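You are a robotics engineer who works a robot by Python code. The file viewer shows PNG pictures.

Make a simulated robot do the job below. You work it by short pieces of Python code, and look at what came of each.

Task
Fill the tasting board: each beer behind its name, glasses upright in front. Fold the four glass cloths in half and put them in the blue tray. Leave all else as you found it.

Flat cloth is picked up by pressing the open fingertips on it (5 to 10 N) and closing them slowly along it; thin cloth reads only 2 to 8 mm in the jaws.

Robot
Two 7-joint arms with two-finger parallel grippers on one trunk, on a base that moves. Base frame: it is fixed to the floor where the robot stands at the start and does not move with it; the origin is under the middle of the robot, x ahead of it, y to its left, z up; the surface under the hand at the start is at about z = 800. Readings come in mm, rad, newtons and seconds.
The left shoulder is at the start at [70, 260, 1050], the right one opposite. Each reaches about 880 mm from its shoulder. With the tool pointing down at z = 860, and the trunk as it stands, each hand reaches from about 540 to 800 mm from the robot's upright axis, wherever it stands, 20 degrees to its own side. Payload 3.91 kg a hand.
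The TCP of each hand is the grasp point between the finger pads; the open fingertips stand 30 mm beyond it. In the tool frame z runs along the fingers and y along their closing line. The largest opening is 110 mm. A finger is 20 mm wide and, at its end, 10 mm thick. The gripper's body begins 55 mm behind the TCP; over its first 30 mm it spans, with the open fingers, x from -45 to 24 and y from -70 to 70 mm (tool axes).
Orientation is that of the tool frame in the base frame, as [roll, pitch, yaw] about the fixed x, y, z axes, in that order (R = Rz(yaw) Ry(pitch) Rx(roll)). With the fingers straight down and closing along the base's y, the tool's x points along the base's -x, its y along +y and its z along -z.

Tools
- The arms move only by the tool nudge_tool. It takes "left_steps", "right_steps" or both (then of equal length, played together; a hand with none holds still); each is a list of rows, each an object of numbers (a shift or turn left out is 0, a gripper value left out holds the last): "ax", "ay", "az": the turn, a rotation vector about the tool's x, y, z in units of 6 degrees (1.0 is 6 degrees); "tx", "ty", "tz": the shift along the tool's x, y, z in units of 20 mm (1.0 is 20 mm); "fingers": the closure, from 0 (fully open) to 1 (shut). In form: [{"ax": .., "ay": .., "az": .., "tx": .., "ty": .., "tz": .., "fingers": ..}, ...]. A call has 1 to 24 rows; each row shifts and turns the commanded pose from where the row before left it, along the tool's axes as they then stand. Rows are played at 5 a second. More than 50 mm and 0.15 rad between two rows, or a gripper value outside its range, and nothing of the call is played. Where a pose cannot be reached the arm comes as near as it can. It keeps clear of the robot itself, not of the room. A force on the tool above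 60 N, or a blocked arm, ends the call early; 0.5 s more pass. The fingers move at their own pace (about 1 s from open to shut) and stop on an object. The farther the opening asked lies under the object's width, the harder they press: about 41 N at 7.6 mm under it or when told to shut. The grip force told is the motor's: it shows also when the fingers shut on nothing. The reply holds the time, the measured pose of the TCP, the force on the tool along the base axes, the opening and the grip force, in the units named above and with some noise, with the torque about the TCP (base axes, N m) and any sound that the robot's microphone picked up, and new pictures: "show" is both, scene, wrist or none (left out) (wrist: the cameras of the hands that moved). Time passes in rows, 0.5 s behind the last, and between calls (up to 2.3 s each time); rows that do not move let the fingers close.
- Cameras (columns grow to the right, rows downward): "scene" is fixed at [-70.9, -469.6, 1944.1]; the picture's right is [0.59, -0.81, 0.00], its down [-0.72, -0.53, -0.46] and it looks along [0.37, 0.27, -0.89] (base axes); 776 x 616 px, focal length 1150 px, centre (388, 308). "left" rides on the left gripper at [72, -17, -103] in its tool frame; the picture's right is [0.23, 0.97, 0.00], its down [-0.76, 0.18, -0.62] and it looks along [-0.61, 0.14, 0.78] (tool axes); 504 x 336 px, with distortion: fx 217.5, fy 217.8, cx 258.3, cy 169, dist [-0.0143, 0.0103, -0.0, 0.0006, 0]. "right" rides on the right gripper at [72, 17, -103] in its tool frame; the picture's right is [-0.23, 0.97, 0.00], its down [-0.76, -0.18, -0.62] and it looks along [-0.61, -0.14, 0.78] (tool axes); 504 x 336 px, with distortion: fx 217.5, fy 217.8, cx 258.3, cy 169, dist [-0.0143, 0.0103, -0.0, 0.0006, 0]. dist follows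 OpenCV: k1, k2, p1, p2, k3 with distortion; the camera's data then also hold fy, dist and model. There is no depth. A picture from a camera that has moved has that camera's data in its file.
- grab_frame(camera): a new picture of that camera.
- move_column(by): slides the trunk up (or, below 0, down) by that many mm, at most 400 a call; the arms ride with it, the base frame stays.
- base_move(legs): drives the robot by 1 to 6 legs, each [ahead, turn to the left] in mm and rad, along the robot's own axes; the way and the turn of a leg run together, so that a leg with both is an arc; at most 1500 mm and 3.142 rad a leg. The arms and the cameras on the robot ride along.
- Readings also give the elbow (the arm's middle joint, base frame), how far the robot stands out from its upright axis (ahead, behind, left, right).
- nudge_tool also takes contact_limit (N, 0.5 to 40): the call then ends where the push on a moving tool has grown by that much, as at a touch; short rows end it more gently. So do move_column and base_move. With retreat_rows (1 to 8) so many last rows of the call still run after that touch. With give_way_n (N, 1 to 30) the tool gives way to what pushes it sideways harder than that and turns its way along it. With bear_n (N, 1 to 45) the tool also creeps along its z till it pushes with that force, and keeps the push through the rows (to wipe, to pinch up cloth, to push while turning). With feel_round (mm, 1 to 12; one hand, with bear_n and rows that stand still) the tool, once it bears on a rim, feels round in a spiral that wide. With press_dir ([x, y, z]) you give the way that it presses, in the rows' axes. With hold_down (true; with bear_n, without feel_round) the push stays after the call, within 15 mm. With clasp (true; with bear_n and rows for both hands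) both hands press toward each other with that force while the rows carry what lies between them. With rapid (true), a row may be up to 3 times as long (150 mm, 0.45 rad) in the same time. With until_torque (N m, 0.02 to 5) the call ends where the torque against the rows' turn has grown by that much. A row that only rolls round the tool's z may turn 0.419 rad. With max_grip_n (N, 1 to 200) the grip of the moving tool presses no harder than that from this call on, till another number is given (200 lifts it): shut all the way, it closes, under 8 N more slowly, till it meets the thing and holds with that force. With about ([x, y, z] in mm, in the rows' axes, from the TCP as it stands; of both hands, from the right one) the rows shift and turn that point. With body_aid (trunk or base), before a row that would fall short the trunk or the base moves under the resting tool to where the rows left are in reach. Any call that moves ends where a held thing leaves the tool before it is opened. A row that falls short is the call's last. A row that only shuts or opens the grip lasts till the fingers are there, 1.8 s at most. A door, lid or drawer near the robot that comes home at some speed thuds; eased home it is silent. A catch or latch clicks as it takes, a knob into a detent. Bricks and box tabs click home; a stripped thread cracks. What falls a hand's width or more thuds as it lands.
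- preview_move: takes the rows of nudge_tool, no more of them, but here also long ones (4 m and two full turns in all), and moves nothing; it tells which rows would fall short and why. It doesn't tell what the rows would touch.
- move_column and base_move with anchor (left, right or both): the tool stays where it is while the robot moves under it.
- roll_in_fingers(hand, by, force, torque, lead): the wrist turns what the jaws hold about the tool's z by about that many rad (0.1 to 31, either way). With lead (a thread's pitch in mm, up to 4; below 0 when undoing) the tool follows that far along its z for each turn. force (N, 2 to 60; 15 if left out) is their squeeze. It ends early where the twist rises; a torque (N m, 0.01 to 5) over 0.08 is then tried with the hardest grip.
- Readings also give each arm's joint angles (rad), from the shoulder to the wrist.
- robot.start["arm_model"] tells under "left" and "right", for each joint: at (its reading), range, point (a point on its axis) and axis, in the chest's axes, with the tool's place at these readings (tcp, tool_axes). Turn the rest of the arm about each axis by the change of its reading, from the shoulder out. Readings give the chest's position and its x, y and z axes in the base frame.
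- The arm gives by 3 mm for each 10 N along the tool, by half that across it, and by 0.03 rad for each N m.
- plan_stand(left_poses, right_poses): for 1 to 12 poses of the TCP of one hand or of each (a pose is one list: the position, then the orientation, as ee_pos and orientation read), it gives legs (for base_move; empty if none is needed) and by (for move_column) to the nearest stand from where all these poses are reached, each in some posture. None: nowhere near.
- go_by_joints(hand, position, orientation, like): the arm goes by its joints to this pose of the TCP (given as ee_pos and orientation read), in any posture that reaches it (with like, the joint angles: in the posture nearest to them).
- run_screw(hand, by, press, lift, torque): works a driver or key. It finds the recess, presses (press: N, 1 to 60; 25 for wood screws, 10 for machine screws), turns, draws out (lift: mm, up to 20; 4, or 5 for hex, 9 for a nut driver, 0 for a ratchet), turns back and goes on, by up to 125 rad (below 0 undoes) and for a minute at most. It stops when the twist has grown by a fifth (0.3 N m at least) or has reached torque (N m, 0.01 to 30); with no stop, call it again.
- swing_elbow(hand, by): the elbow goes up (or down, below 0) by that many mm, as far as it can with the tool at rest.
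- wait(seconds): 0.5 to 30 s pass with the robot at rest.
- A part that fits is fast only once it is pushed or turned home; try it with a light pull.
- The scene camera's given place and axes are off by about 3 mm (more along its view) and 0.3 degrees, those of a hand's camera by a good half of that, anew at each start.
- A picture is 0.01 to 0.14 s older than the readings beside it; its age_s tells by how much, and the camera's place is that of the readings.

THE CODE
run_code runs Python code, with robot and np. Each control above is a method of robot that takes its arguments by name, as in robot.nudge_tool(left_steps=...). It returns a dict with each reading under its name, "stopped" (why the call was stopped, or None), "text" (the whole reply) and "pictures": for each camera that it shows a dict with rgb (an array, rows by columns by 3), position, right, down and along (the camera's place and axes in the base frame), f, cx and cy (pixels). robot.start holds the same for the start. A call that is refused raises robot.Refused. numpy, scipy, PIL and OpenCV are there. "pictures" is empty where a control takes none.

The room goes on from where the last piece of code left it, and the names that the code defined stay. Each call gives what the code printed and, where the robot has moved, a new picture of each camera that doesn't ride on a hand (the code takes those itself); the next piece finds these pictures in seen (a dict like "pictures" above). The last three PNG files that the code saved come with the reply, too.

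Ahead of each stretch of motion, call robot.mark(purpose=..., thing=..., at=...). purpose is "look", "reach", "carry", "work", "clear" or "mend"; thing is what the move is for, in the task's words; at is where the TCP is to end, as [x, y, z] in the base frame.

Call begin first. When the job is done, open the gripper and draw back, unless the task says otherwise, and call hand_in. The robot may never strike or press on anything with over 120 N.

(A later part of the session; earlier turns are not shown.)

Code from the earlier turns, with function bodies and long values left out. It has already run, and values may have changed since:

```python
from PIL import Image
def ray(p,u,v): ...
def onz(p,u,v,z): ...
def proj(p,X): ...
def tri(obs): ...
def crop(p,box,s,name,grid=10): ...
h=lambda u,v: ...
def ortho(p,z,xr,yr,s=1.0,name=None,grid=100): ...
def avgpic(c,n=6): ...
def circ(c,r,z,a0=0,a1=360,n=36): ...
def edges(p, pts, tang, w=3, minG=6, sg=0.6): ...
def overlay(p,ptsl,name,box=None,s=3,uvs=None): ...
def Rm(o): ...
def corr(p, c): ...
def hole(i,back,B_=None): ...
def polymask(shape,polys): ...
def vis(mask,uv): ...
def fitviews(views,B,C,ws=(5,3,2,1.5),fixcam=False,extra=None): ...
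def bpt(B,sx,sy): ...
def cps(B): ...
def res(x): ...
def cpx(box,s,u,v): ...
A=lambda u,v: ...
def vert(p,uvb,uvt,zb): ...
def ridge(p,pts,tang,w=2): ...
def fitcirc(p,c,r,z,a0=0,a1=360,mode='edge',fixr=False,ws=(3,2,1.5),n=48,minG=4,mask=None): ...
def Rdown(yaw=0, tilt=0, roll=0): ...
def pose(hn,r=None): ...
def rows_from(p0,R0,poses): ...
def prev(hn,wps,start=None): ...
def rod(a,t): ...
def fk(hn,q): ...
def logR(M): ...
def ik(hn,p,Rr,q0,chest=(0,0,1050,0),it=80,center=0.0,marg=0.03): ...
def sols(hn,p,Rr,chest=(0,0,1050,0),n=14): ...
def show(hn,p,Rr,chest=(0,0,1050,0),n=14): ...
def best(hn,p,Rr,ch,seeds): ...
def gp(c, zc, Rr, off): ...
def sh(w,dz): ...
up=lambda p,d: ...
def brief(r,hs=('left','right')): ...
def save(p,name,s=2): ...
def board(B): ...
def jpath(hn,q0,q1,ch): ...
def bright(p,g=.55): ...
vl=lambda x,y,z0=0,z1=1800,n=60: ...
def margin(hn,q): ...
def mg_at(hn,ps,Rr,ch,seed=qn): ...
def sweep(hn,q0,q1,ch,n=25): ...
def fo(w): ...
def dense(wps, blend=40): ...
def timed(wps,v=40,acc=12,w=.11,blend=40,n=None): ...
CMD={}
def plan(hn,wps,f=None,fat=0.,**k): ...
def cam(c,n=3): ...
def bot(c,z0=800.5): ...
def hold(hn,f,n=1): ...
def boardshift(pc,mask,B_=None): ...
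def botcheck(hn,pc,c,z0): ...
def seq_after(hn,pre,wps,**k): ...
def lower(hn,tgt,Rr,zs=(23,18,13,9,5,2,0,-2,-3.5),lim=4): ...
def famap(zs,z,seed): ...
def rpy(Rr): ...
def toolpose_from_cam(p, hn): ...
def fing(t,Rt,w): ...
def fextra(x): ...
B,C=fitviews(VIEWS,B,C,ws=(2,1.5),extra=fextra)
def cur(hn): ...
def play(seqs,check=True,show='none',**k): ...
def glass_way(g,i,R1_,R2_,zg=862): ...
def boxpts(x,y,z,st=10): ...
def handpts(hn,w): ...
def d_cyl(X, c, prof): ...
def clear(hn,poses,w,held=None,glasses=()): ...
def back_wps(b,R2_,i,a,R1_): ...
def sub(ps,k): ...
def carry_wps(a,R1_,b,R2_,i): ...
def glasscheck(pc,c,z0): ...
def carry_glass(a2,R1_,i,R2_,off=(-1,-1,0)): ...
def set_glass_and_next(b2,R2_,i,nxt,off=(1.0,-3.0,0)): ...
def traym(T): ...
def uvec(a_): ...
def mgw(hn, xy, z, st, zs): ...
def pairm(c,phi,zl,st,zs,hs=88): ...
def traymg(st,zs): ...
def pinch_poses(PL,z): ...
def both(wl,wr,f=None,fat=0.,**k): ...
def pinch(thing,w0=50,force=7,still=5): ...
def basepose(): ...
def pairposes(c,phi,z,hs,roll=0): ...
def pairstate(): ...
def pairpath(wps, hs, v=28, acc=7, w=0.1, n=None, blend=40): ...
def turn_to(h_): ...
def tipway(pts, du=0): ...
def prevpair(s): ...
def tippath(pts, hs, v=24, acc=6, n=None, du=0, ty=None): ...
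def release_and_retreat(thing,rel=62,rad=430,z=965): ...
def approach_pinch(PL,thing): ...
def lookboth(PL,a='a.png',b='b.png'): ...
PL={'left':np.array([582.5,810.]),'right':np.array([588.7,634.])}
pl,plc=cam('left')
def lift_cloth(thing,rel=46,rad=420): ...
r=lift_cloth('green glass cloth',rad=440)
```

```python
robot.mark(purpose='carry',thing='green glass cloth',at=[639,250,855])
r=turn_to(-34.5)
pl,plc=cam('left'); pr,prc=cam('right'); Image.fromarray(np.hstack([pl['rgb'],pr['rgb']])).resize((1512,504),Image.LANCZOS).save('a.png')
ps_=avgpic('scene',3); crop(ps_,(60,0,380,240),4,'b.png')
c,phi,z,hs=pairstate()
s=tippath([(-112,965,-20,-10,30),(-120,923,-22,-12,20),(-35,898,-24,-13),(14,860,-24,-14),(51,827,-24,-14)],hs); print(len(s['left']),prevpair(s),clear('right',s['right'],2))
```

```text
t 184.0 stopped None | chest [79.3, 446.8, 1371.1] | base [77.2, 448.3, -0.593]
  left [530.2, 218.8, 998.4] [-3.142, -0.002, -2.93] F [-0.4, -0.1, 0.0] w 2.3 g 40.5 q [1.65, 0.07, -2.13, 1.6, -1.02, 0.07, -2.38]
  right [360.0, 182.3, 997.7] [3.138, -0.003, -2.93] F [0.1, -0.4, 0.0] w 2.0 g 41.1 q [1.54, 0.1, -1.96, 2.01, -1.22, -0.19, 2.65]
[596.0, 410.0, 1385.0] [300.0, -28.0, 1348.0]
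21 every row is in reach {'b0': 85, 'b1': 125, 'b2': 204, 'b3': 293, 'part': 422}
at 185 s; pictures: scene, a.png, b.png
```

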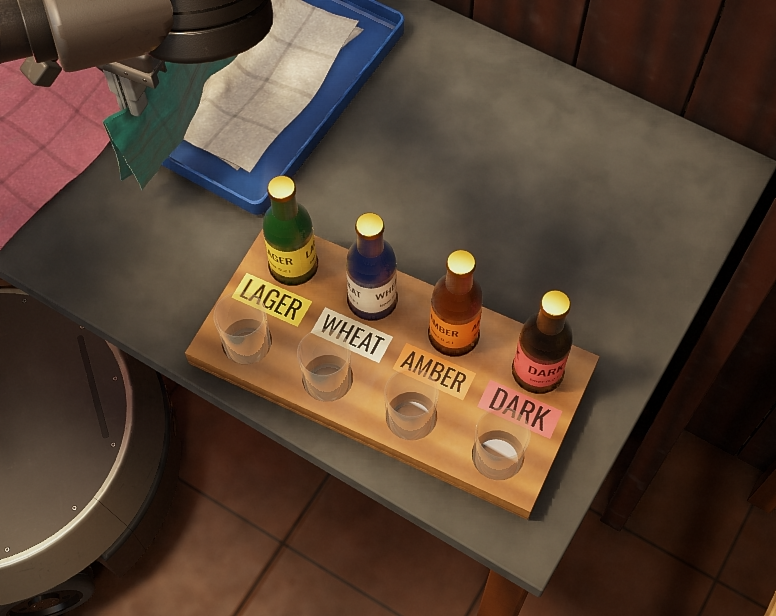

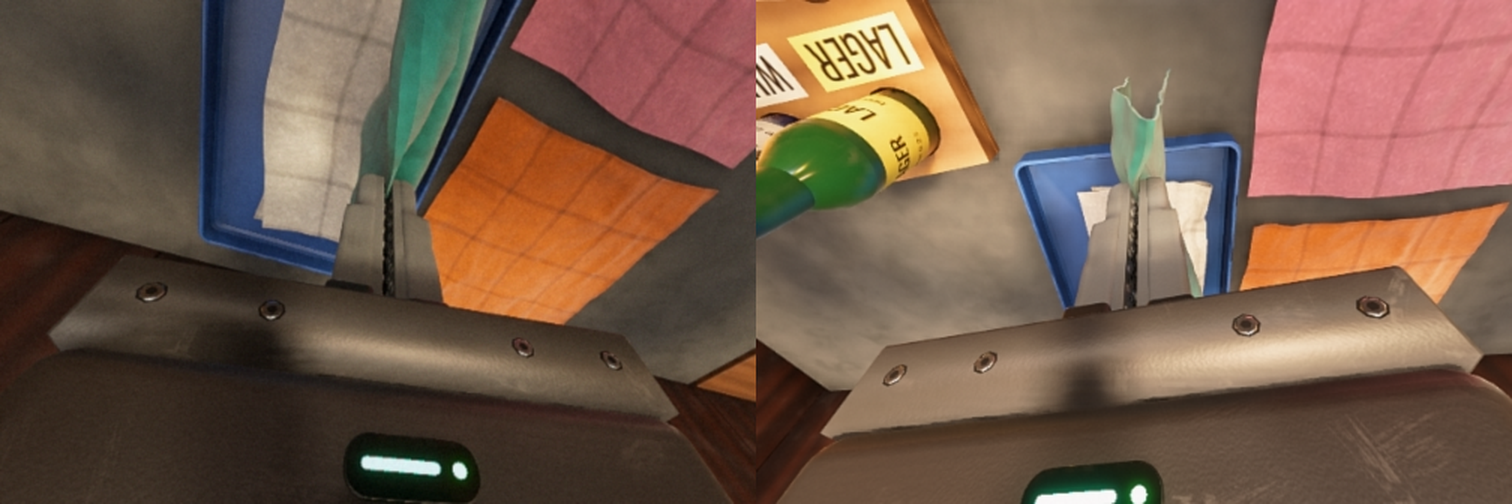

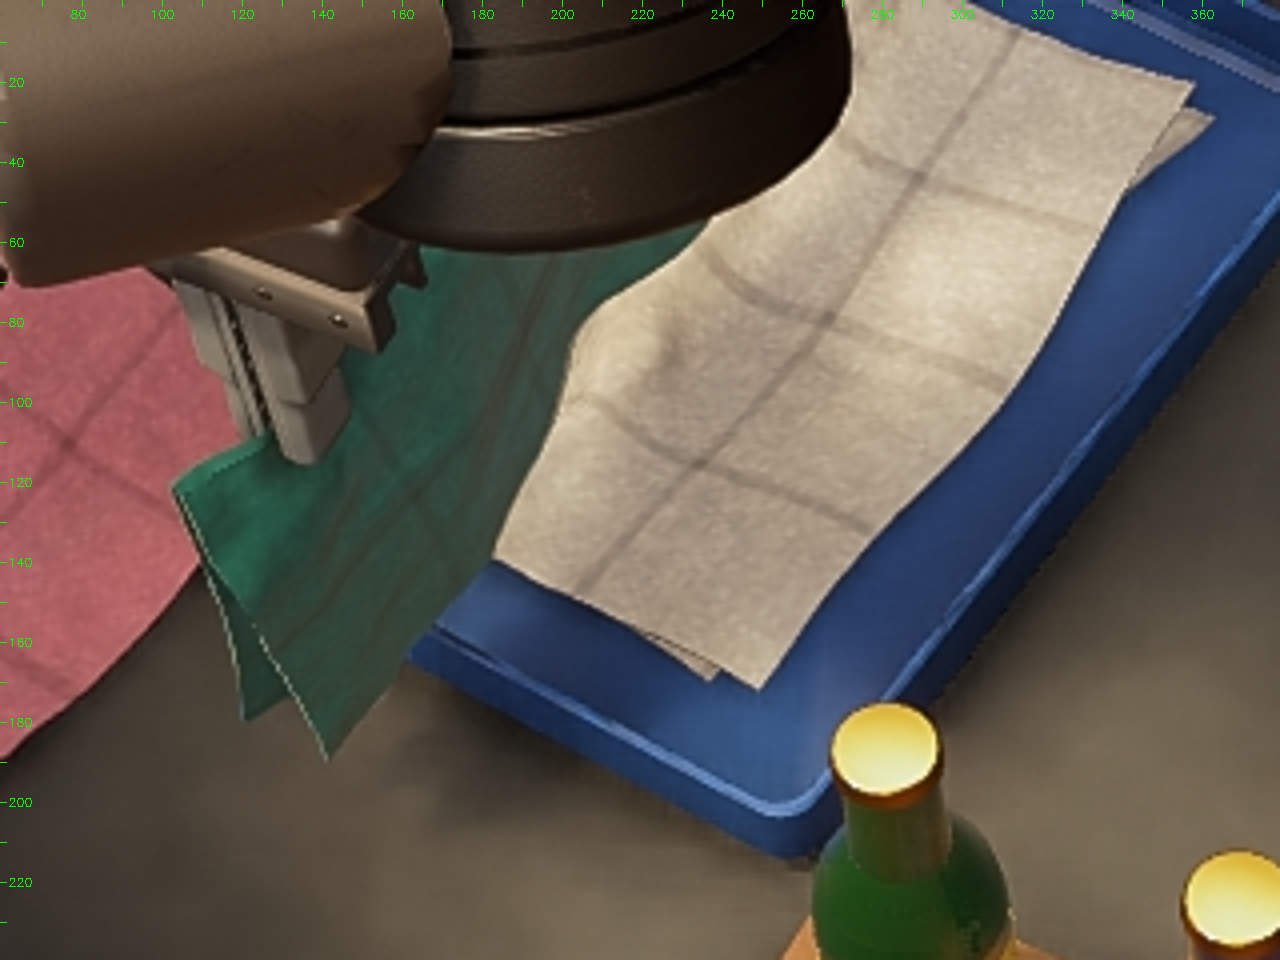

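```python
robot.mark(purpose='carry',thing='green glass cloth',at=s['left'][-1][0].tolist())
r=play(s)
def snap():
    global pl,plc,pr,prc,ps_
    pl,plc=cam('left'); pr,prc=cam('right'); Image.fromarray(np.hstack([pl['rgb'],pr['rgb']])).resize((1512,504),Image.LANCZOS).save('a.png')
    ps_=avgpic('scene',3); crop(ps_,(100,0,420,240),4,'b.png')
snap()
```

```text
t 189.5 stopped None | chest [78.9, 446.1, 1371.3] | base [77.2, 448.3, -0.593]
  left [638.4, 250.6, 854.2] [-2.728, 0.003, -3.063] F [-0.7, -0.8, 0.5] w 2.3 g 41.1 q [1.34, 0.35, -2.28, 1.36, -0.35, -0.13, -3.02]
  right [465.7, 231.1, 855.4] [-2.897, 0.004, -3.058] F [0.7, -0.6, -0.1] w 2.0 g 41.1 q [1.22, -0.33, -2.13, 1.12, -1.23, -0.28, 2.44]
  ! left joints allow a turn about the tool's z of: [0.175, -6.283]
  ! right joints allow a turn about the tool's z of: [0.698, -5.585]
   err left [-0.3  0.1 -0.2] [0.006, -0.003, -0.002] rows 21
   err right [ 0.1 -0.5 -0.7] [0.0, -0.004, 0.003] rows 21
at 189 s; pictures: scene, a.png, b.png
```

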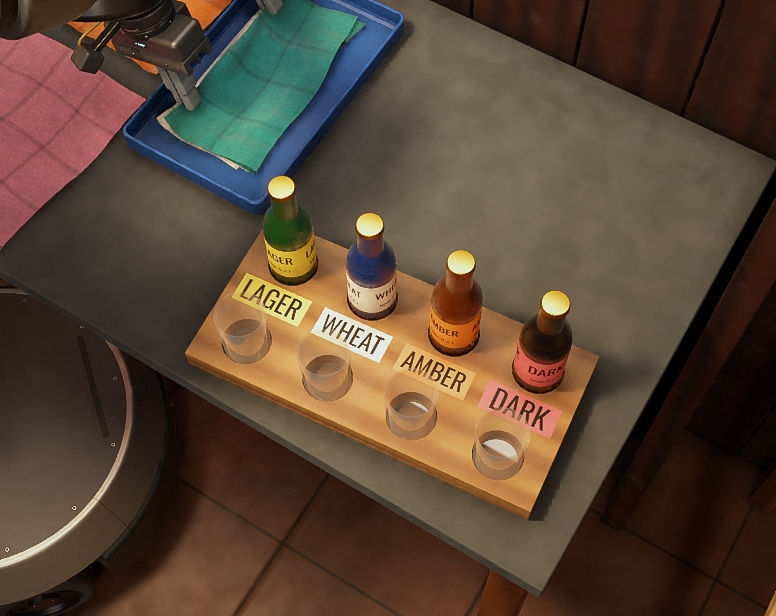

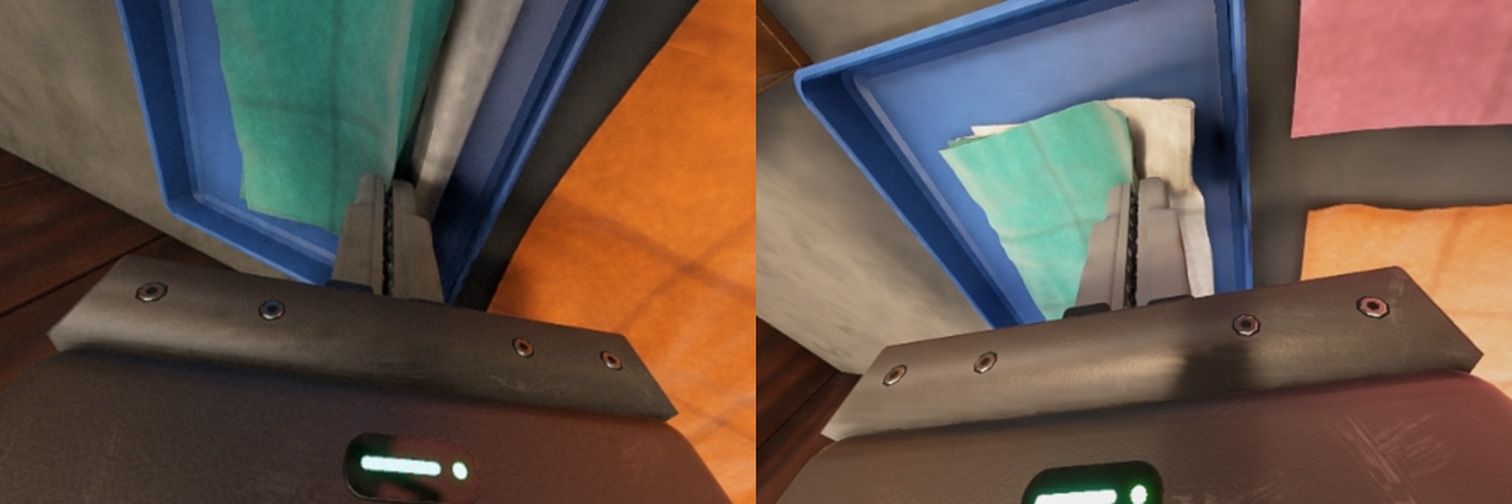

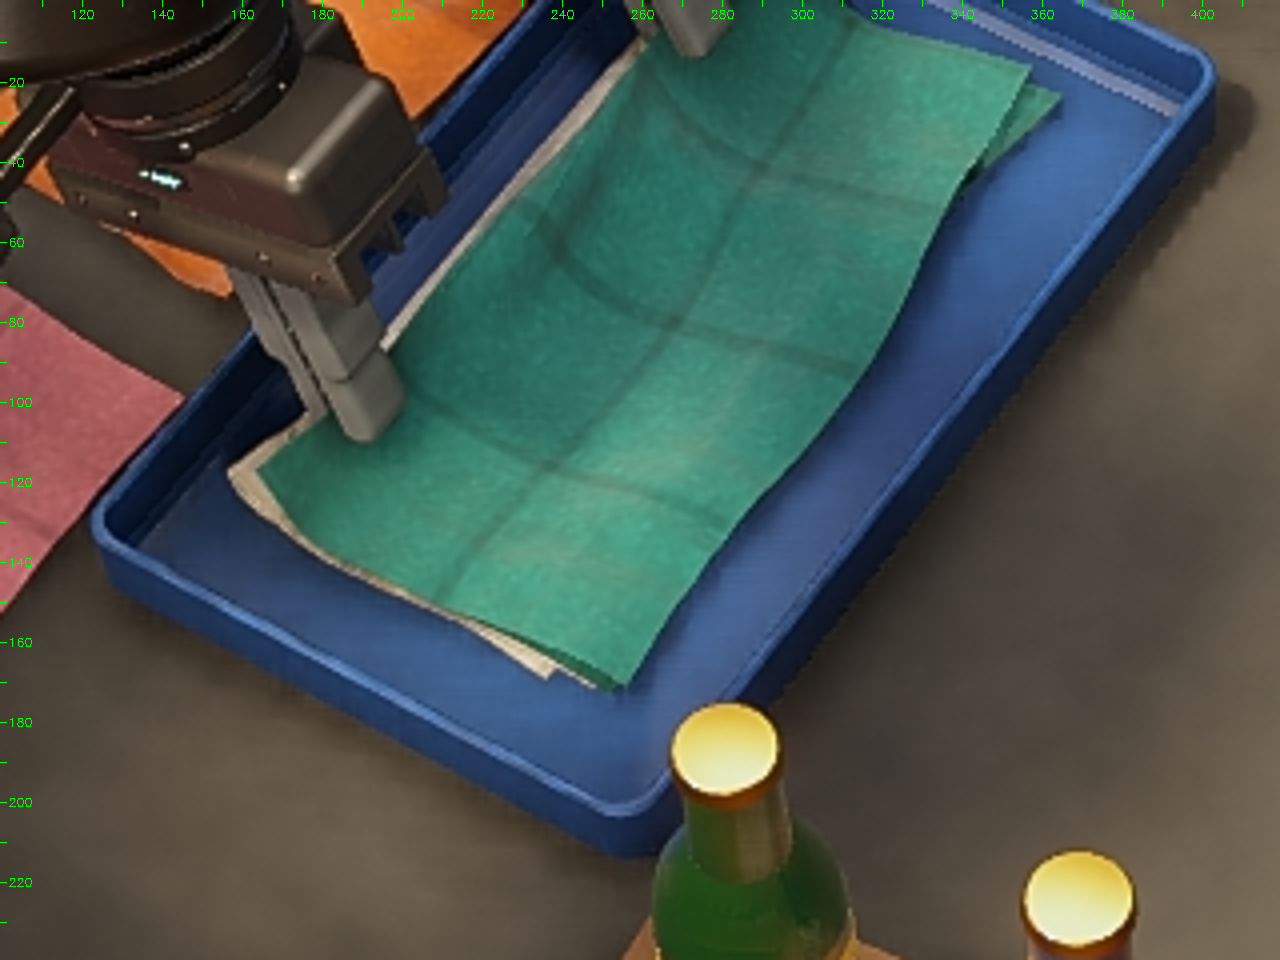

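```python
s=release_and_retreat('green glass cloth',rel=72,rad=450,z=965); r=play(s)
robot.mark(purpose='reach',thing='orange glass cloth',at=[607,521,831])
r=turn_to(-2)
pl,plc=cam('left'); pr,prc=cam('right'); ps_=avgpic('scene',3); crop(ps_,(100,0,420,240),4,'c.png')
ortho(plc,802,(440,780),(270,610),2.5,'a.png',grid=50); ortho(prc,802,(440,780),(270,610),2.5,'b.png',grid=50);
```

```text
t 190.8 stopped None | chest [78.9, 446.3, 1371.3] | base [77.2, 448.3, -0.593]
  left [638.1, 250.2, 854.2] [-2.725, -0.003, -3.063] F [0.1, -0.6, 0.2] w 26.1 g 0.0 q [1.34, 0.36, -2.28, 1.36, -0.35, -0.12, -3.02]
  right [465.3, 232.0, 856.2] [-2.897, 0.003, -3.067] F [-0.5, -0.3, 0.2] w 26.1 g 0.1 q [1.22, -0.33, -2.12, 1.12, -1.23, -0.28, 2.45]
  ! left joints allow a turn about the tool's z of: [0.175, -6.283]
  ! right joints allow a turn about the tool's z of: [0.698, -5.585]
   err left [-0.6 -0.3 -0.2] [0.002, 0.003, -0.002] rows 1
   err right [-0.3  0.4  0.1] [-0.0, -0.003, -0.006] rows 1
t 193.9 stopped None | chest [79.0, 446.3, 1370.2] | base [77.2, 448.3, -0.593]
  left [519.2, 250.5, 965.5] [3.138, 0.0, -2.477] F [0.4, -0.2, 0.4] w 50.2 g 0.1 q [1.57, 0.13, -2.11, 1.68, -1.04, -0.06, -1.92]
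  right [381.2, 143.2, 965.2] [3.142, -0.002, -2.484] F [0.2, 0.0, 0.0] w 50.2 g 0.1 q [1.52, 0.15, -2.05, 1.87, -1.12, -0.18, 2.01]
  ! left joints allow a turn about the tool's z of: [1.222, -5.061]
  ! right joints allow a turn about the tool's z of: [1.047, -5.061]
   err left [-0.5 -0.5  0.5] [0.003, 0.002, 0.001] rows 13
   err right [0.2 0.6 0.2] [-0.002, 0.001, -0.006] rows 13
t 196.0 stopped None | chest [79.0, 445.2, 1370.2] | base [75.2, 445.6, -0.031]
  left [555.5, 514.8, 965.0] [3.138, 0.0, -1.915] F [0.1, -0.1, 0.3] w 50.2 g 0.0 q [1.57, 0.13, -2.11, 1.68, -1.03, -0.06, -1.92]
  right [496.5, 349.6, 965.1] [3.14, 0.0, -1.913] F [-0.1, -0.4, -0.2] w 50.2 g 0.0 q [1.52, 0.15, -2.05, 1.87, -1.12, -0.18, 2.0]
[536.0, 715.0, 1353.0] [517.0, 143.0, 1337.0]
at 196 s; pictures: scene, c.png, a.png, b.png
```

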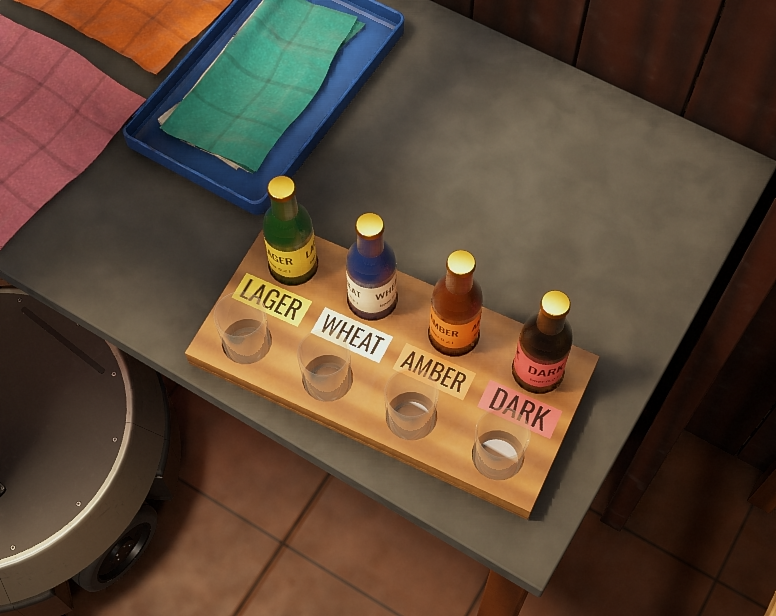

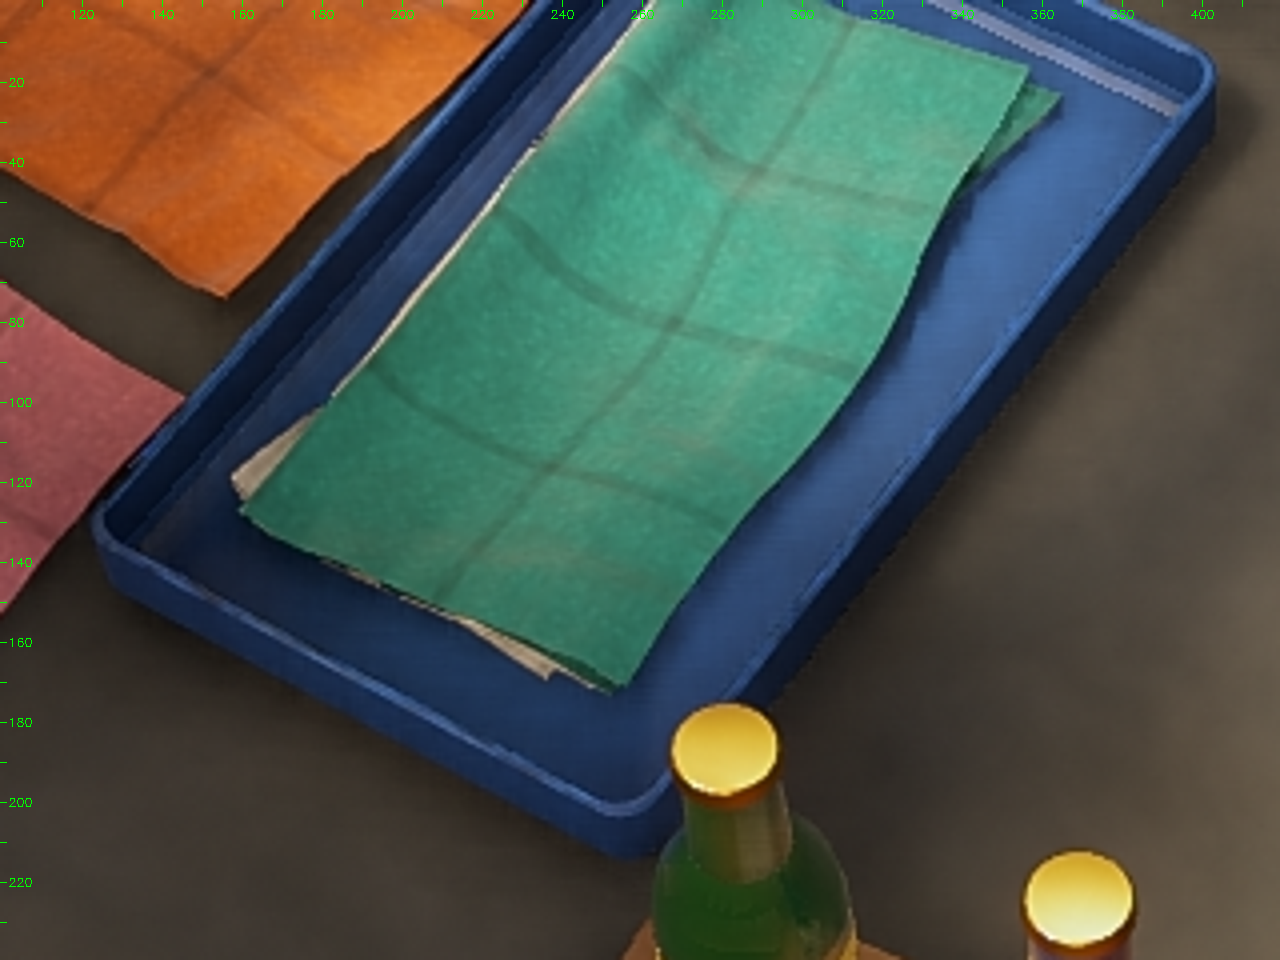

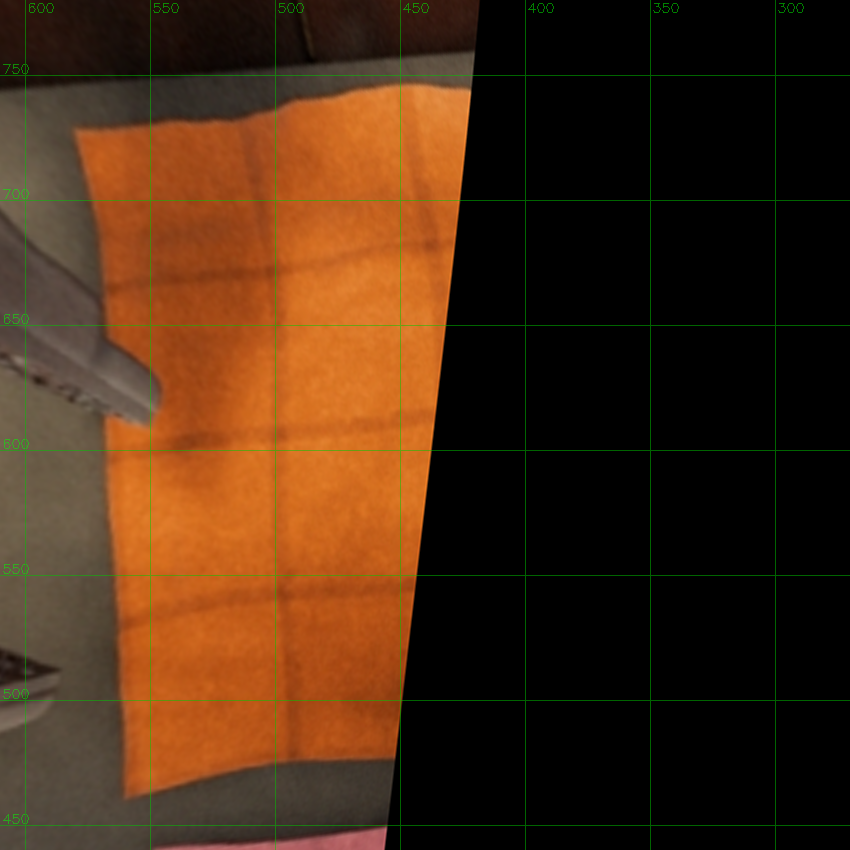

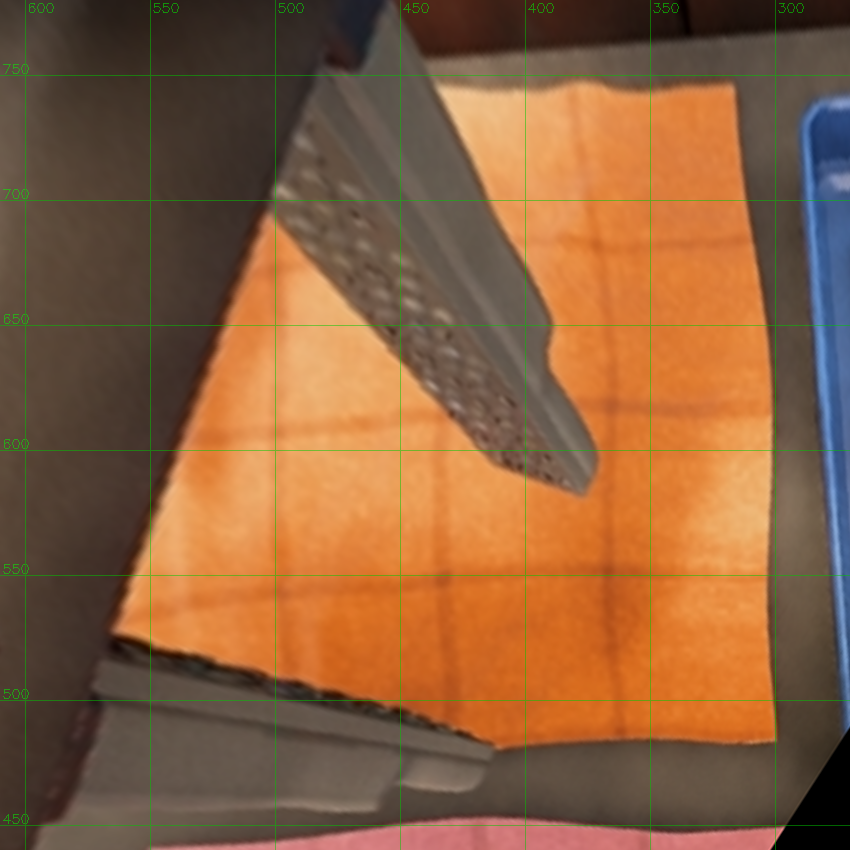

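```python
def pinch(thing,w0=50,force=7,still=4):
    ws=[w0]*still+[44,38,32,26,20,14,0]+[0]*2
    rows=[{'fingers':float(fo(w))} for w in ws]
    robot.mark(purpose='work',thing=thing,at=up(cur('left')[0],-7).tolist())
    r=robot.nudge_tool(left_steps=rows,right_steps=rows,bear_n=force); brief(r)
    for hn in ('left','right'):
        c=CMD[hn]; CMD[hn]=(np.array([c[0][0],c[0][1],r[hn+'_ee_pos'][2]]),c[1])
    return r
PL={'left':np.array([603.,522.]),'right':np.array([616.,346.5])}
r=approach_pinch(PL,'orange glass cloth')
if not r['stopped']:
    r=pinch('orange glass cloth'); lookboth(PL)
```

```text
t 198.7 stopped None | chest [79.0, 446.6, 1370.9] | base [75.2, 445.6, -0.033]
  left [603.0, 522.6, 837.7] [3.142, 0.0, -1.494] F [0.5, 0.3, 0.8] w 50.2 g 0.0 q [1.29, 0.05, -2.16, 1.15, -0.91, -0.03, -1.86]
  right [616.1, 347.4, 837.5] [-3.142, -0.002, -1.496] F [-0.3, -0.5, 0.1] w 50.2 g 0.0 q [1.29, -0.01, -2.21, 1.03, -0.89, 0.05, 1.05]
  ! left joints allow a turn about the tool's z of: [1.396, -6.283]
  ! right joints allow a turn about the tool's z of: [4.538, -4.189]
   err left [0.  0.6 0.2] [0.0, -0.0, 0.003] rows 11
   err right [0.1 0.9 0. ] [-0.002, 0.0, 0.001] rows 11
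[516.0, 685.0, 1249.0] [500.0, 203.0, 1249.0]
t 207.5 stopped None | chest [78.0, 446.5, 1370.9] | base [75.2, 445.6, -0.033]
  left [604.0, 522.0, 831.2] [-3.135, -0.005, -1.494] F [2.3, 0.3, 7.0] w 2.0 g 41.2 q [1.27, 0.04, -2.17, 1.13, -0.89, -0.03, -1.87]
  right [616.9, 347.2, 830.5] [-3.135, 0.0, -1.497] F [1.3, 0.2, 7.2] w 4.3 g 5.8 q [1.27, -0.02, -2.21, 1.0, -0.88, 0.05, 1.04]
  ! left joints allow a turn about the tool's z of: [1.396, -6.283]
  ! right joints allow a turn about the tool's z of: [4.538, -4.189]
at 208 s; pictures: scene, a.png, b.png
```

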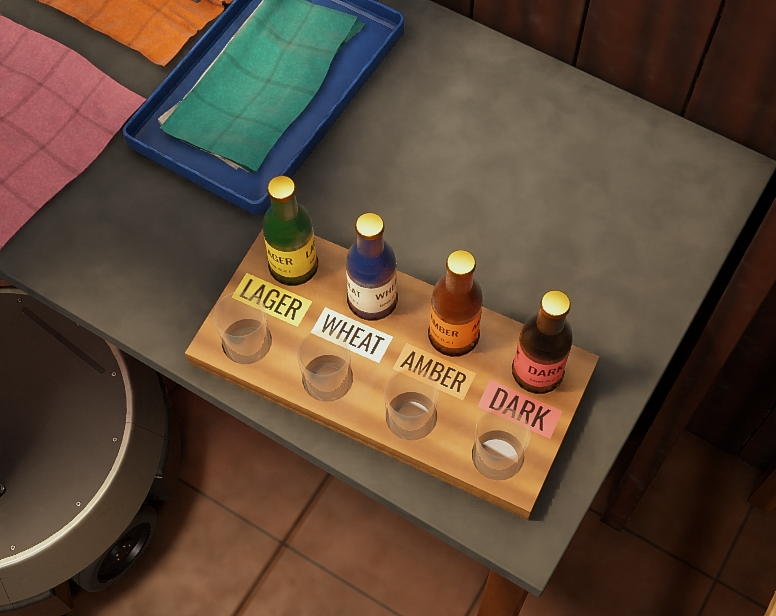

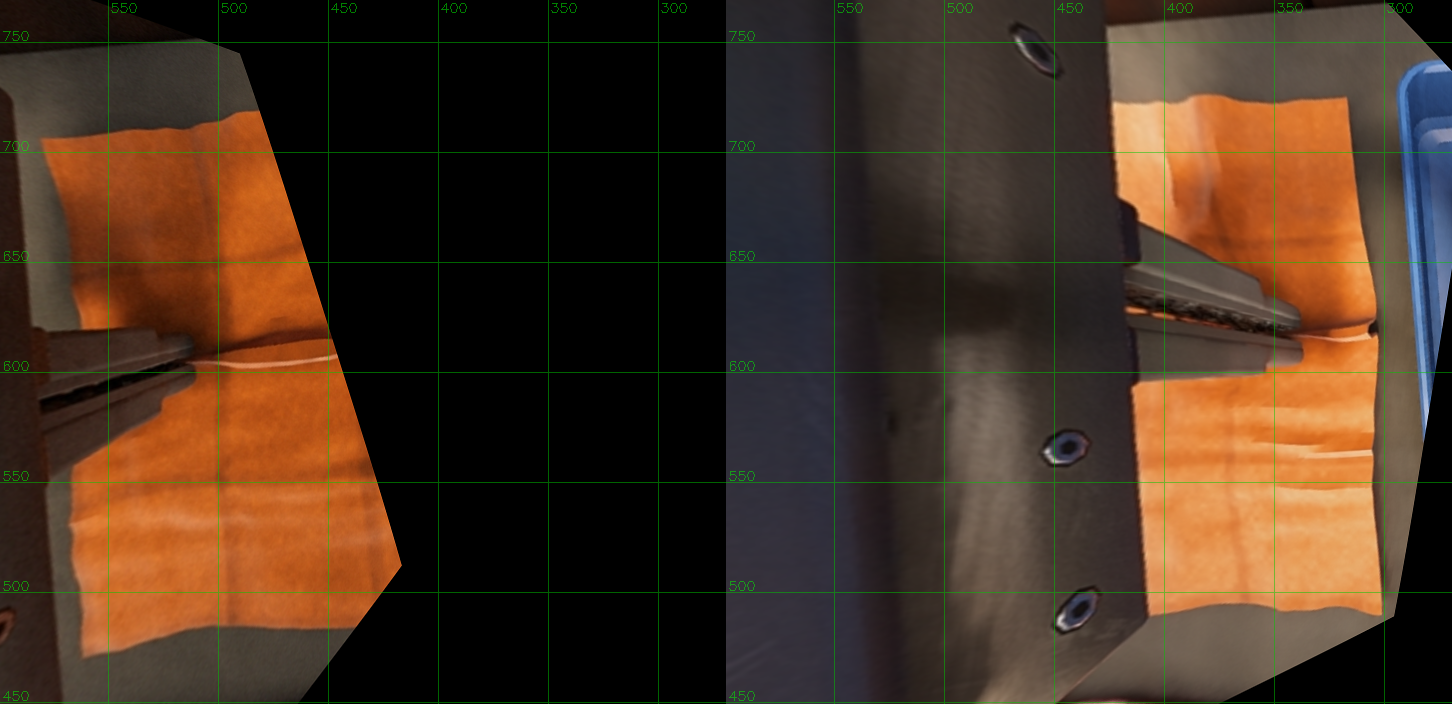

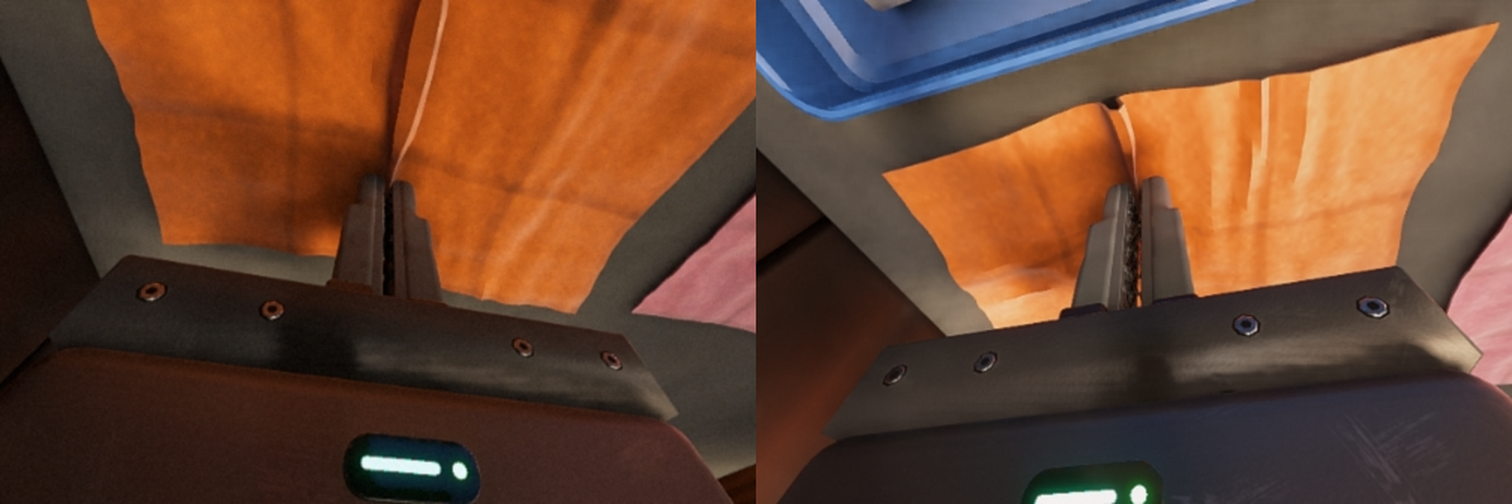

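```python
robot.mark(purpose='work',thing='orange glass cloth',at=cur('left')[0].tolist())
r=robot.nudge_tool(left_steps=[{'fingers':1.0}],right_steps=[{'fingers':1.0}]); brief(r)
if r['right_grip_force']>15 and r['left_grip_force']>15:
    r=lift_cloth('orange glass cloth',rad=470)
```

```text
t 207.8 stopped None | chest [78.0, 446.5, 1370.9] | base [75.2, 445.6, -0.033]
  left [604.0, 522.0, 831.2] [-3.135, -0.005, -1.494] F [2.3, 0.2, 6.9] w 2.0 g 41.3 q [1.27, 0.04, -2.17, 1.13, -0.89, -0.03, -1.87]
  right [616.9, 347.2, 830.5] [-3.135, 0.0, -1.497] F [1.3, 0.3, 7.3] w 4.3 g 4.8 q [1.27, -0.02, -2.21, 1.0, -0.88, 0.05, 1.04]
  ! left joints allow a turn about the tool's z of: [1.396, -6.283]
  ! right joints allow a turn about the tool's z of: [4.538, -4.189]
at 208 s; pictures: scene
```

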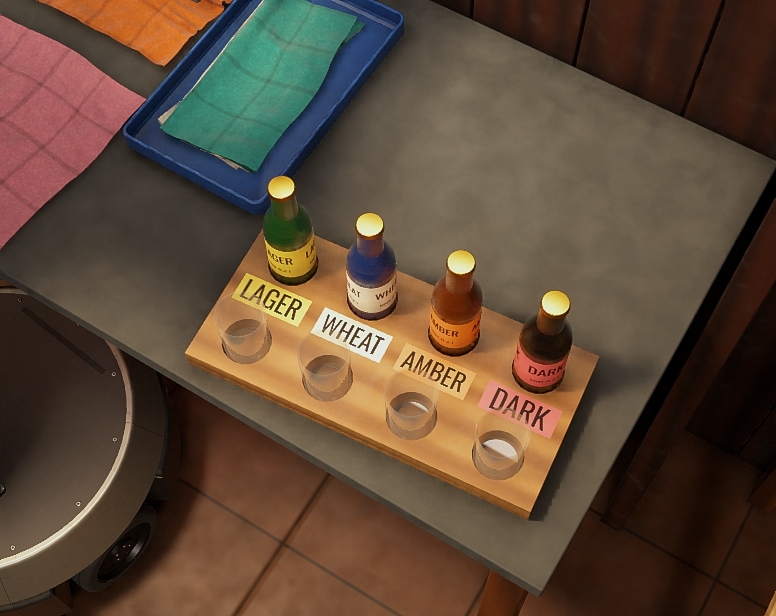

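```python
def lift_cloth(thing,rel=46,rad=420):
    c,phi,z,hs=pairstate(); bp,hd=basepose(); cc=bp+rad*uvec(hd)
    pre={hn:[(up(cur(hn)[0],dz_),cur(hn)[1],1.0) for dz_ in (2,3.2,4)] for hn in ('left','right')}
    keep=dict(CMD)
    for hn in pre: CMD[hn]=pre[hn][-1][:2]
    s=pairpath([(c,phi,z+130,0,50),(cc,hd+rel,1002,0)],hs-0.7,v=24,acc=6); CMD.update(keep)
    for hn in s: s[hn]=pre[hn]+[(x[0],x[1],1.0) for x in s[hn]]
    robot.mark(purpose='work',thing=thing,at=s['left'][-1][0].tolist())
    r=play(s); CMD.clear(); print(r['left_elbow'],r['right_elbow'])
    pl,plc=cam('left'); pr,prc=cam('right'); Image.fromarray(np.hstack([pl['rgb'],pr['rgb']])).resize((1512,504),Image.LANCZOS).save('a.png')
    return r
r=lift_cloth('orange glass cloth',rad=480,rel=50)
```

```text
t 212.9 stopped None | chest [79.0, 446.3, 1370.5] | base [75.2, 445.6, -0.033]
  left [613.0, 495.7, 998.7] [-3.136, 0.0, -2.302] F [-0.9, -0.8, -0.1] w 2.0 g 40.8 q [1.65, 0.05, -2.14, 1.48, -1.0, 0.13, -2.4]
  right [496.8, 365.2, 999.5] [-3.138, 0.0, -2.302] F [1.0, 0.8, -0.1] w 2.0 g 41.1 q [1.55, 0.14, -1.95, 1.9, -1.22, -0.14, 2.44]
  ! left joints allow a turn about the tool's z of: [0.698, -5.585]
  ! right joints allow a turn about the tool's z of: [0.524, -5.585]
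   err left [-0.2  1.  -3.3] [-0.004, -0.004, -0.0] rows 20
   err right [ 0.1  0.4 -2.5] [-0.002, -0.003, -0.0] rows 20
[536.0, 686.0, 1384.0] [518.0, 149.0, 1351.0]
at 213 s; pictures: scene, a.png
```

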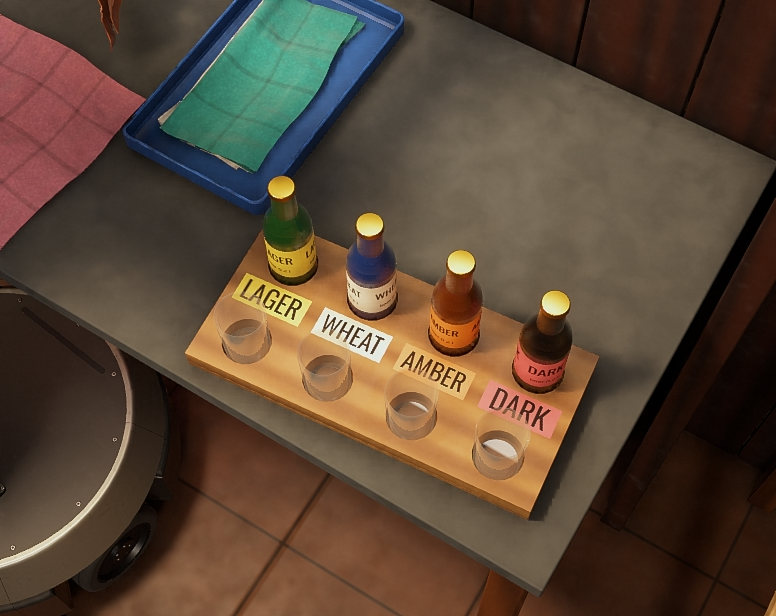

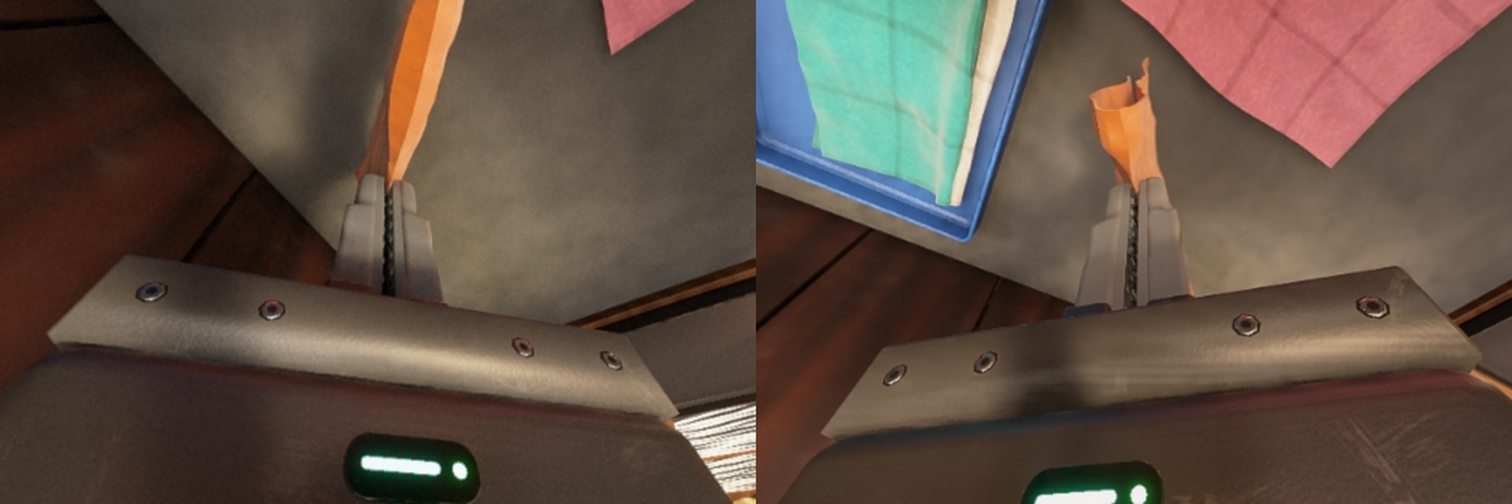

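```python
robot.mark(purpose='carry',thing='orange glass cloth',at=[639,250,860])
r=turn_to(-34.5)
pl,plc=cam('left'); pr,prc=cam('right'); crop(prc,(200,20,310,140),7,'a.png')
ps_=avgpic('scene',3); crop(ps_,(60,0,380,240),4,'b.png')
```

```text
t 215.3 stopped None | chest [79.7, 447.1, 1370.5] | base [76.1, 448.3, -0.588]
  left [559.3, 206.0, 998.6] [-3.136, -0.002, -2.861] F [-1.9, -0.6, -0.1] w 2.0 g 41.2 q [1.65, 0.05, -2.14, 1.48, -1.0, 0.13, -2.41]
  right [391.1, 157.7, 999.4] [-3.138, 0.0, -2.859] F [2.0, 0.1, -0.2] w 2.0 g 40.9 q [1.55, 0.14, -1.95, 1.9, -1.22, -0.14, 2.44]
[593.0, 408.0, 1384.0] [295.0, -38.0, 1350.0]
at 216 s; pictures: scene, a.png, b.png
```

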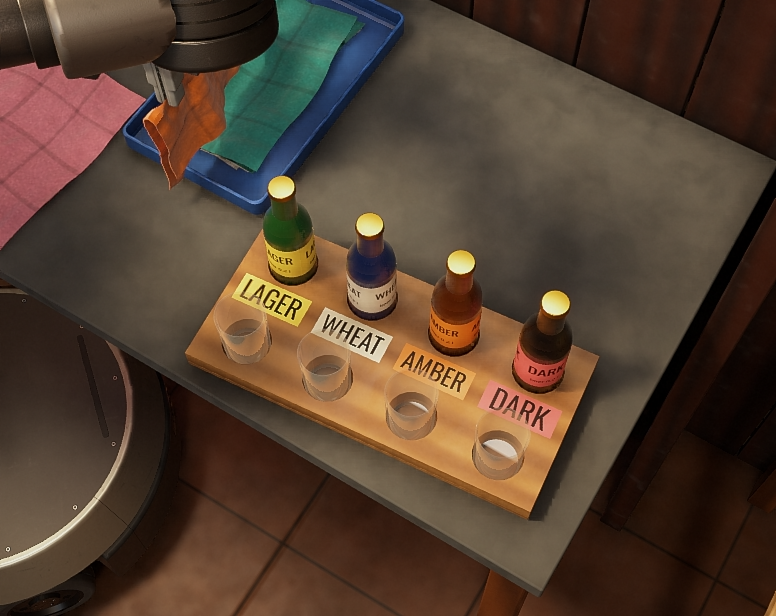

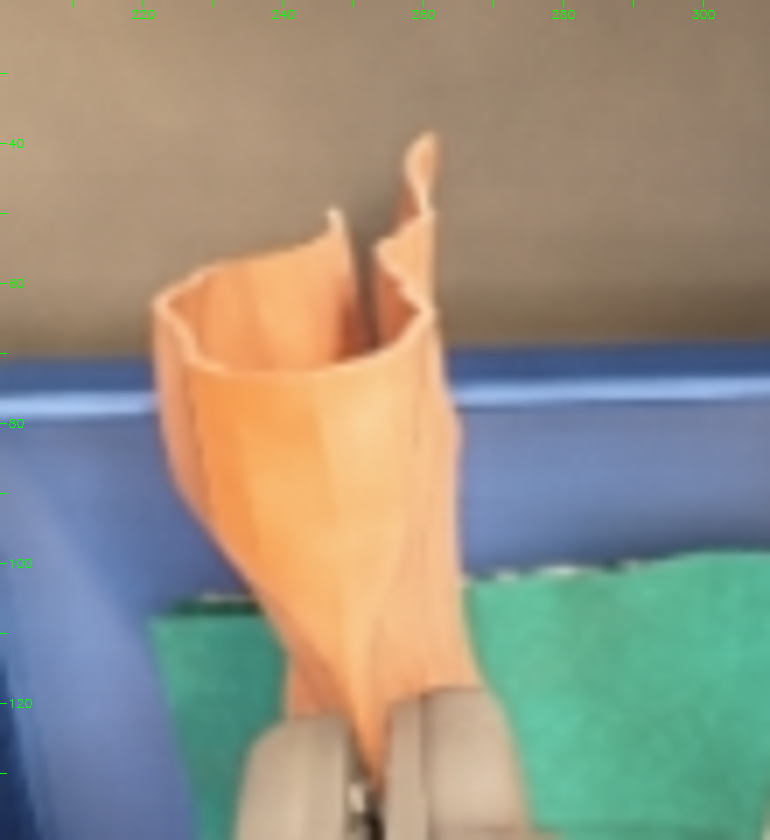

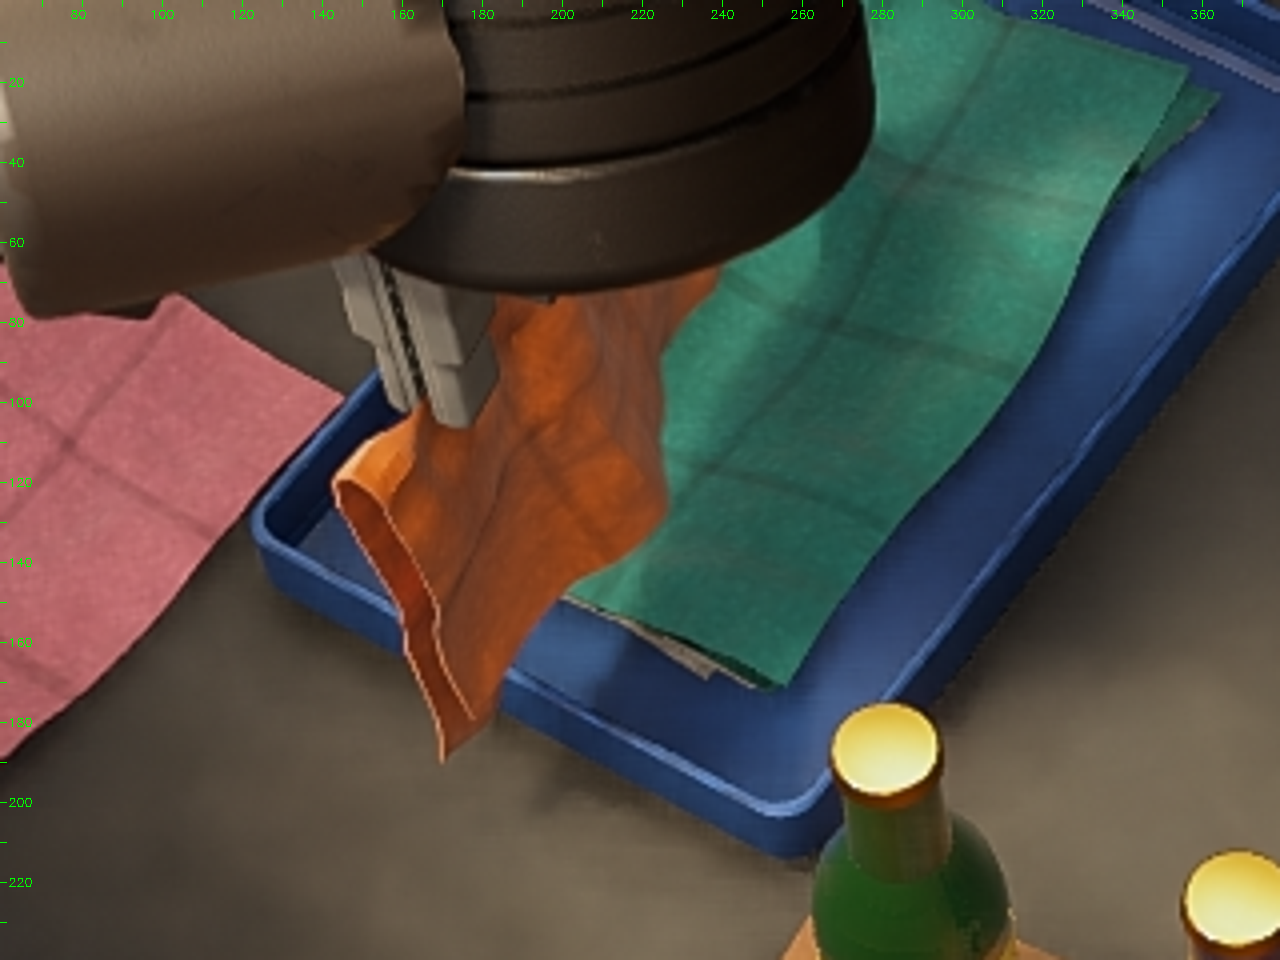

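```python
Ss=corr(ps_,C['scene']); print(tri([(Ss,*cpx((60,0),4,474,719)),(prc,*cpx((200,20),7,335,209))]),tri([(Ss,*cpx((60,0),4,443,762)),(prc,*cpx((200,20),7,432,132))]))
c,phi,z,hs=pairstate()
s=tippath([(-110,968,-20,-10,30),(-117,926,-22,-12,20),(-35,903,-24,-13),(14,866,-24,-14),(53,832,-24,-14)],hs-.3); print(len(s['left']),clear('right',s['right'],2))
robot.mark(purpose='carry',thing='orange glass cloth',at=s['left'][-1][0].tolist())
r=play(s); snap()
```

```text
(array([360.3, 145.2, 863.7]), [1.1, 1.1]) (array([354.4, 158.4, 836.8]), [1.6, 1.6])
19 {'b0': 87, 'b1': 126, 'b2': 205, 'b3': 295, 'part': 426}
t 220.1 stopped None | chest [79.1, 446.4, 1371.0] | base [76.1, 448.3, -0.588]
  left [638.0, 253.0, 859.5] [-2.724, 0.002, -3.065] F [-2.7, -1.0, -0.1] w 2.0 g 41.0 q [1.36, 0.35, -2.29, 1.38, -0.34, -0.13, -3.01]
  right [465.0, 233.3, 860.6] [-2.899, 0.005, -3.061] F [1.8, -0.1, 0.0] w 2.0 g 41.1 q [1.24, -0.33, -2.13, 1.15, -1.23, -0.28, 2.47]
  ! left joints allow a turn about the tool's z of: [0.175, -6.283]
  ! right joints allow a turn about the tool's z of: [0.698, -5.585]
   err left [-0.7  0.5  0.1] [0.001, -0.002, -0.004] rows 19
   err right [-0.2 -0.3 -0.5] [0.002, -0.005, 0.0] rows 19
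at 220 s; pictures: scene, a.png, b.png
```

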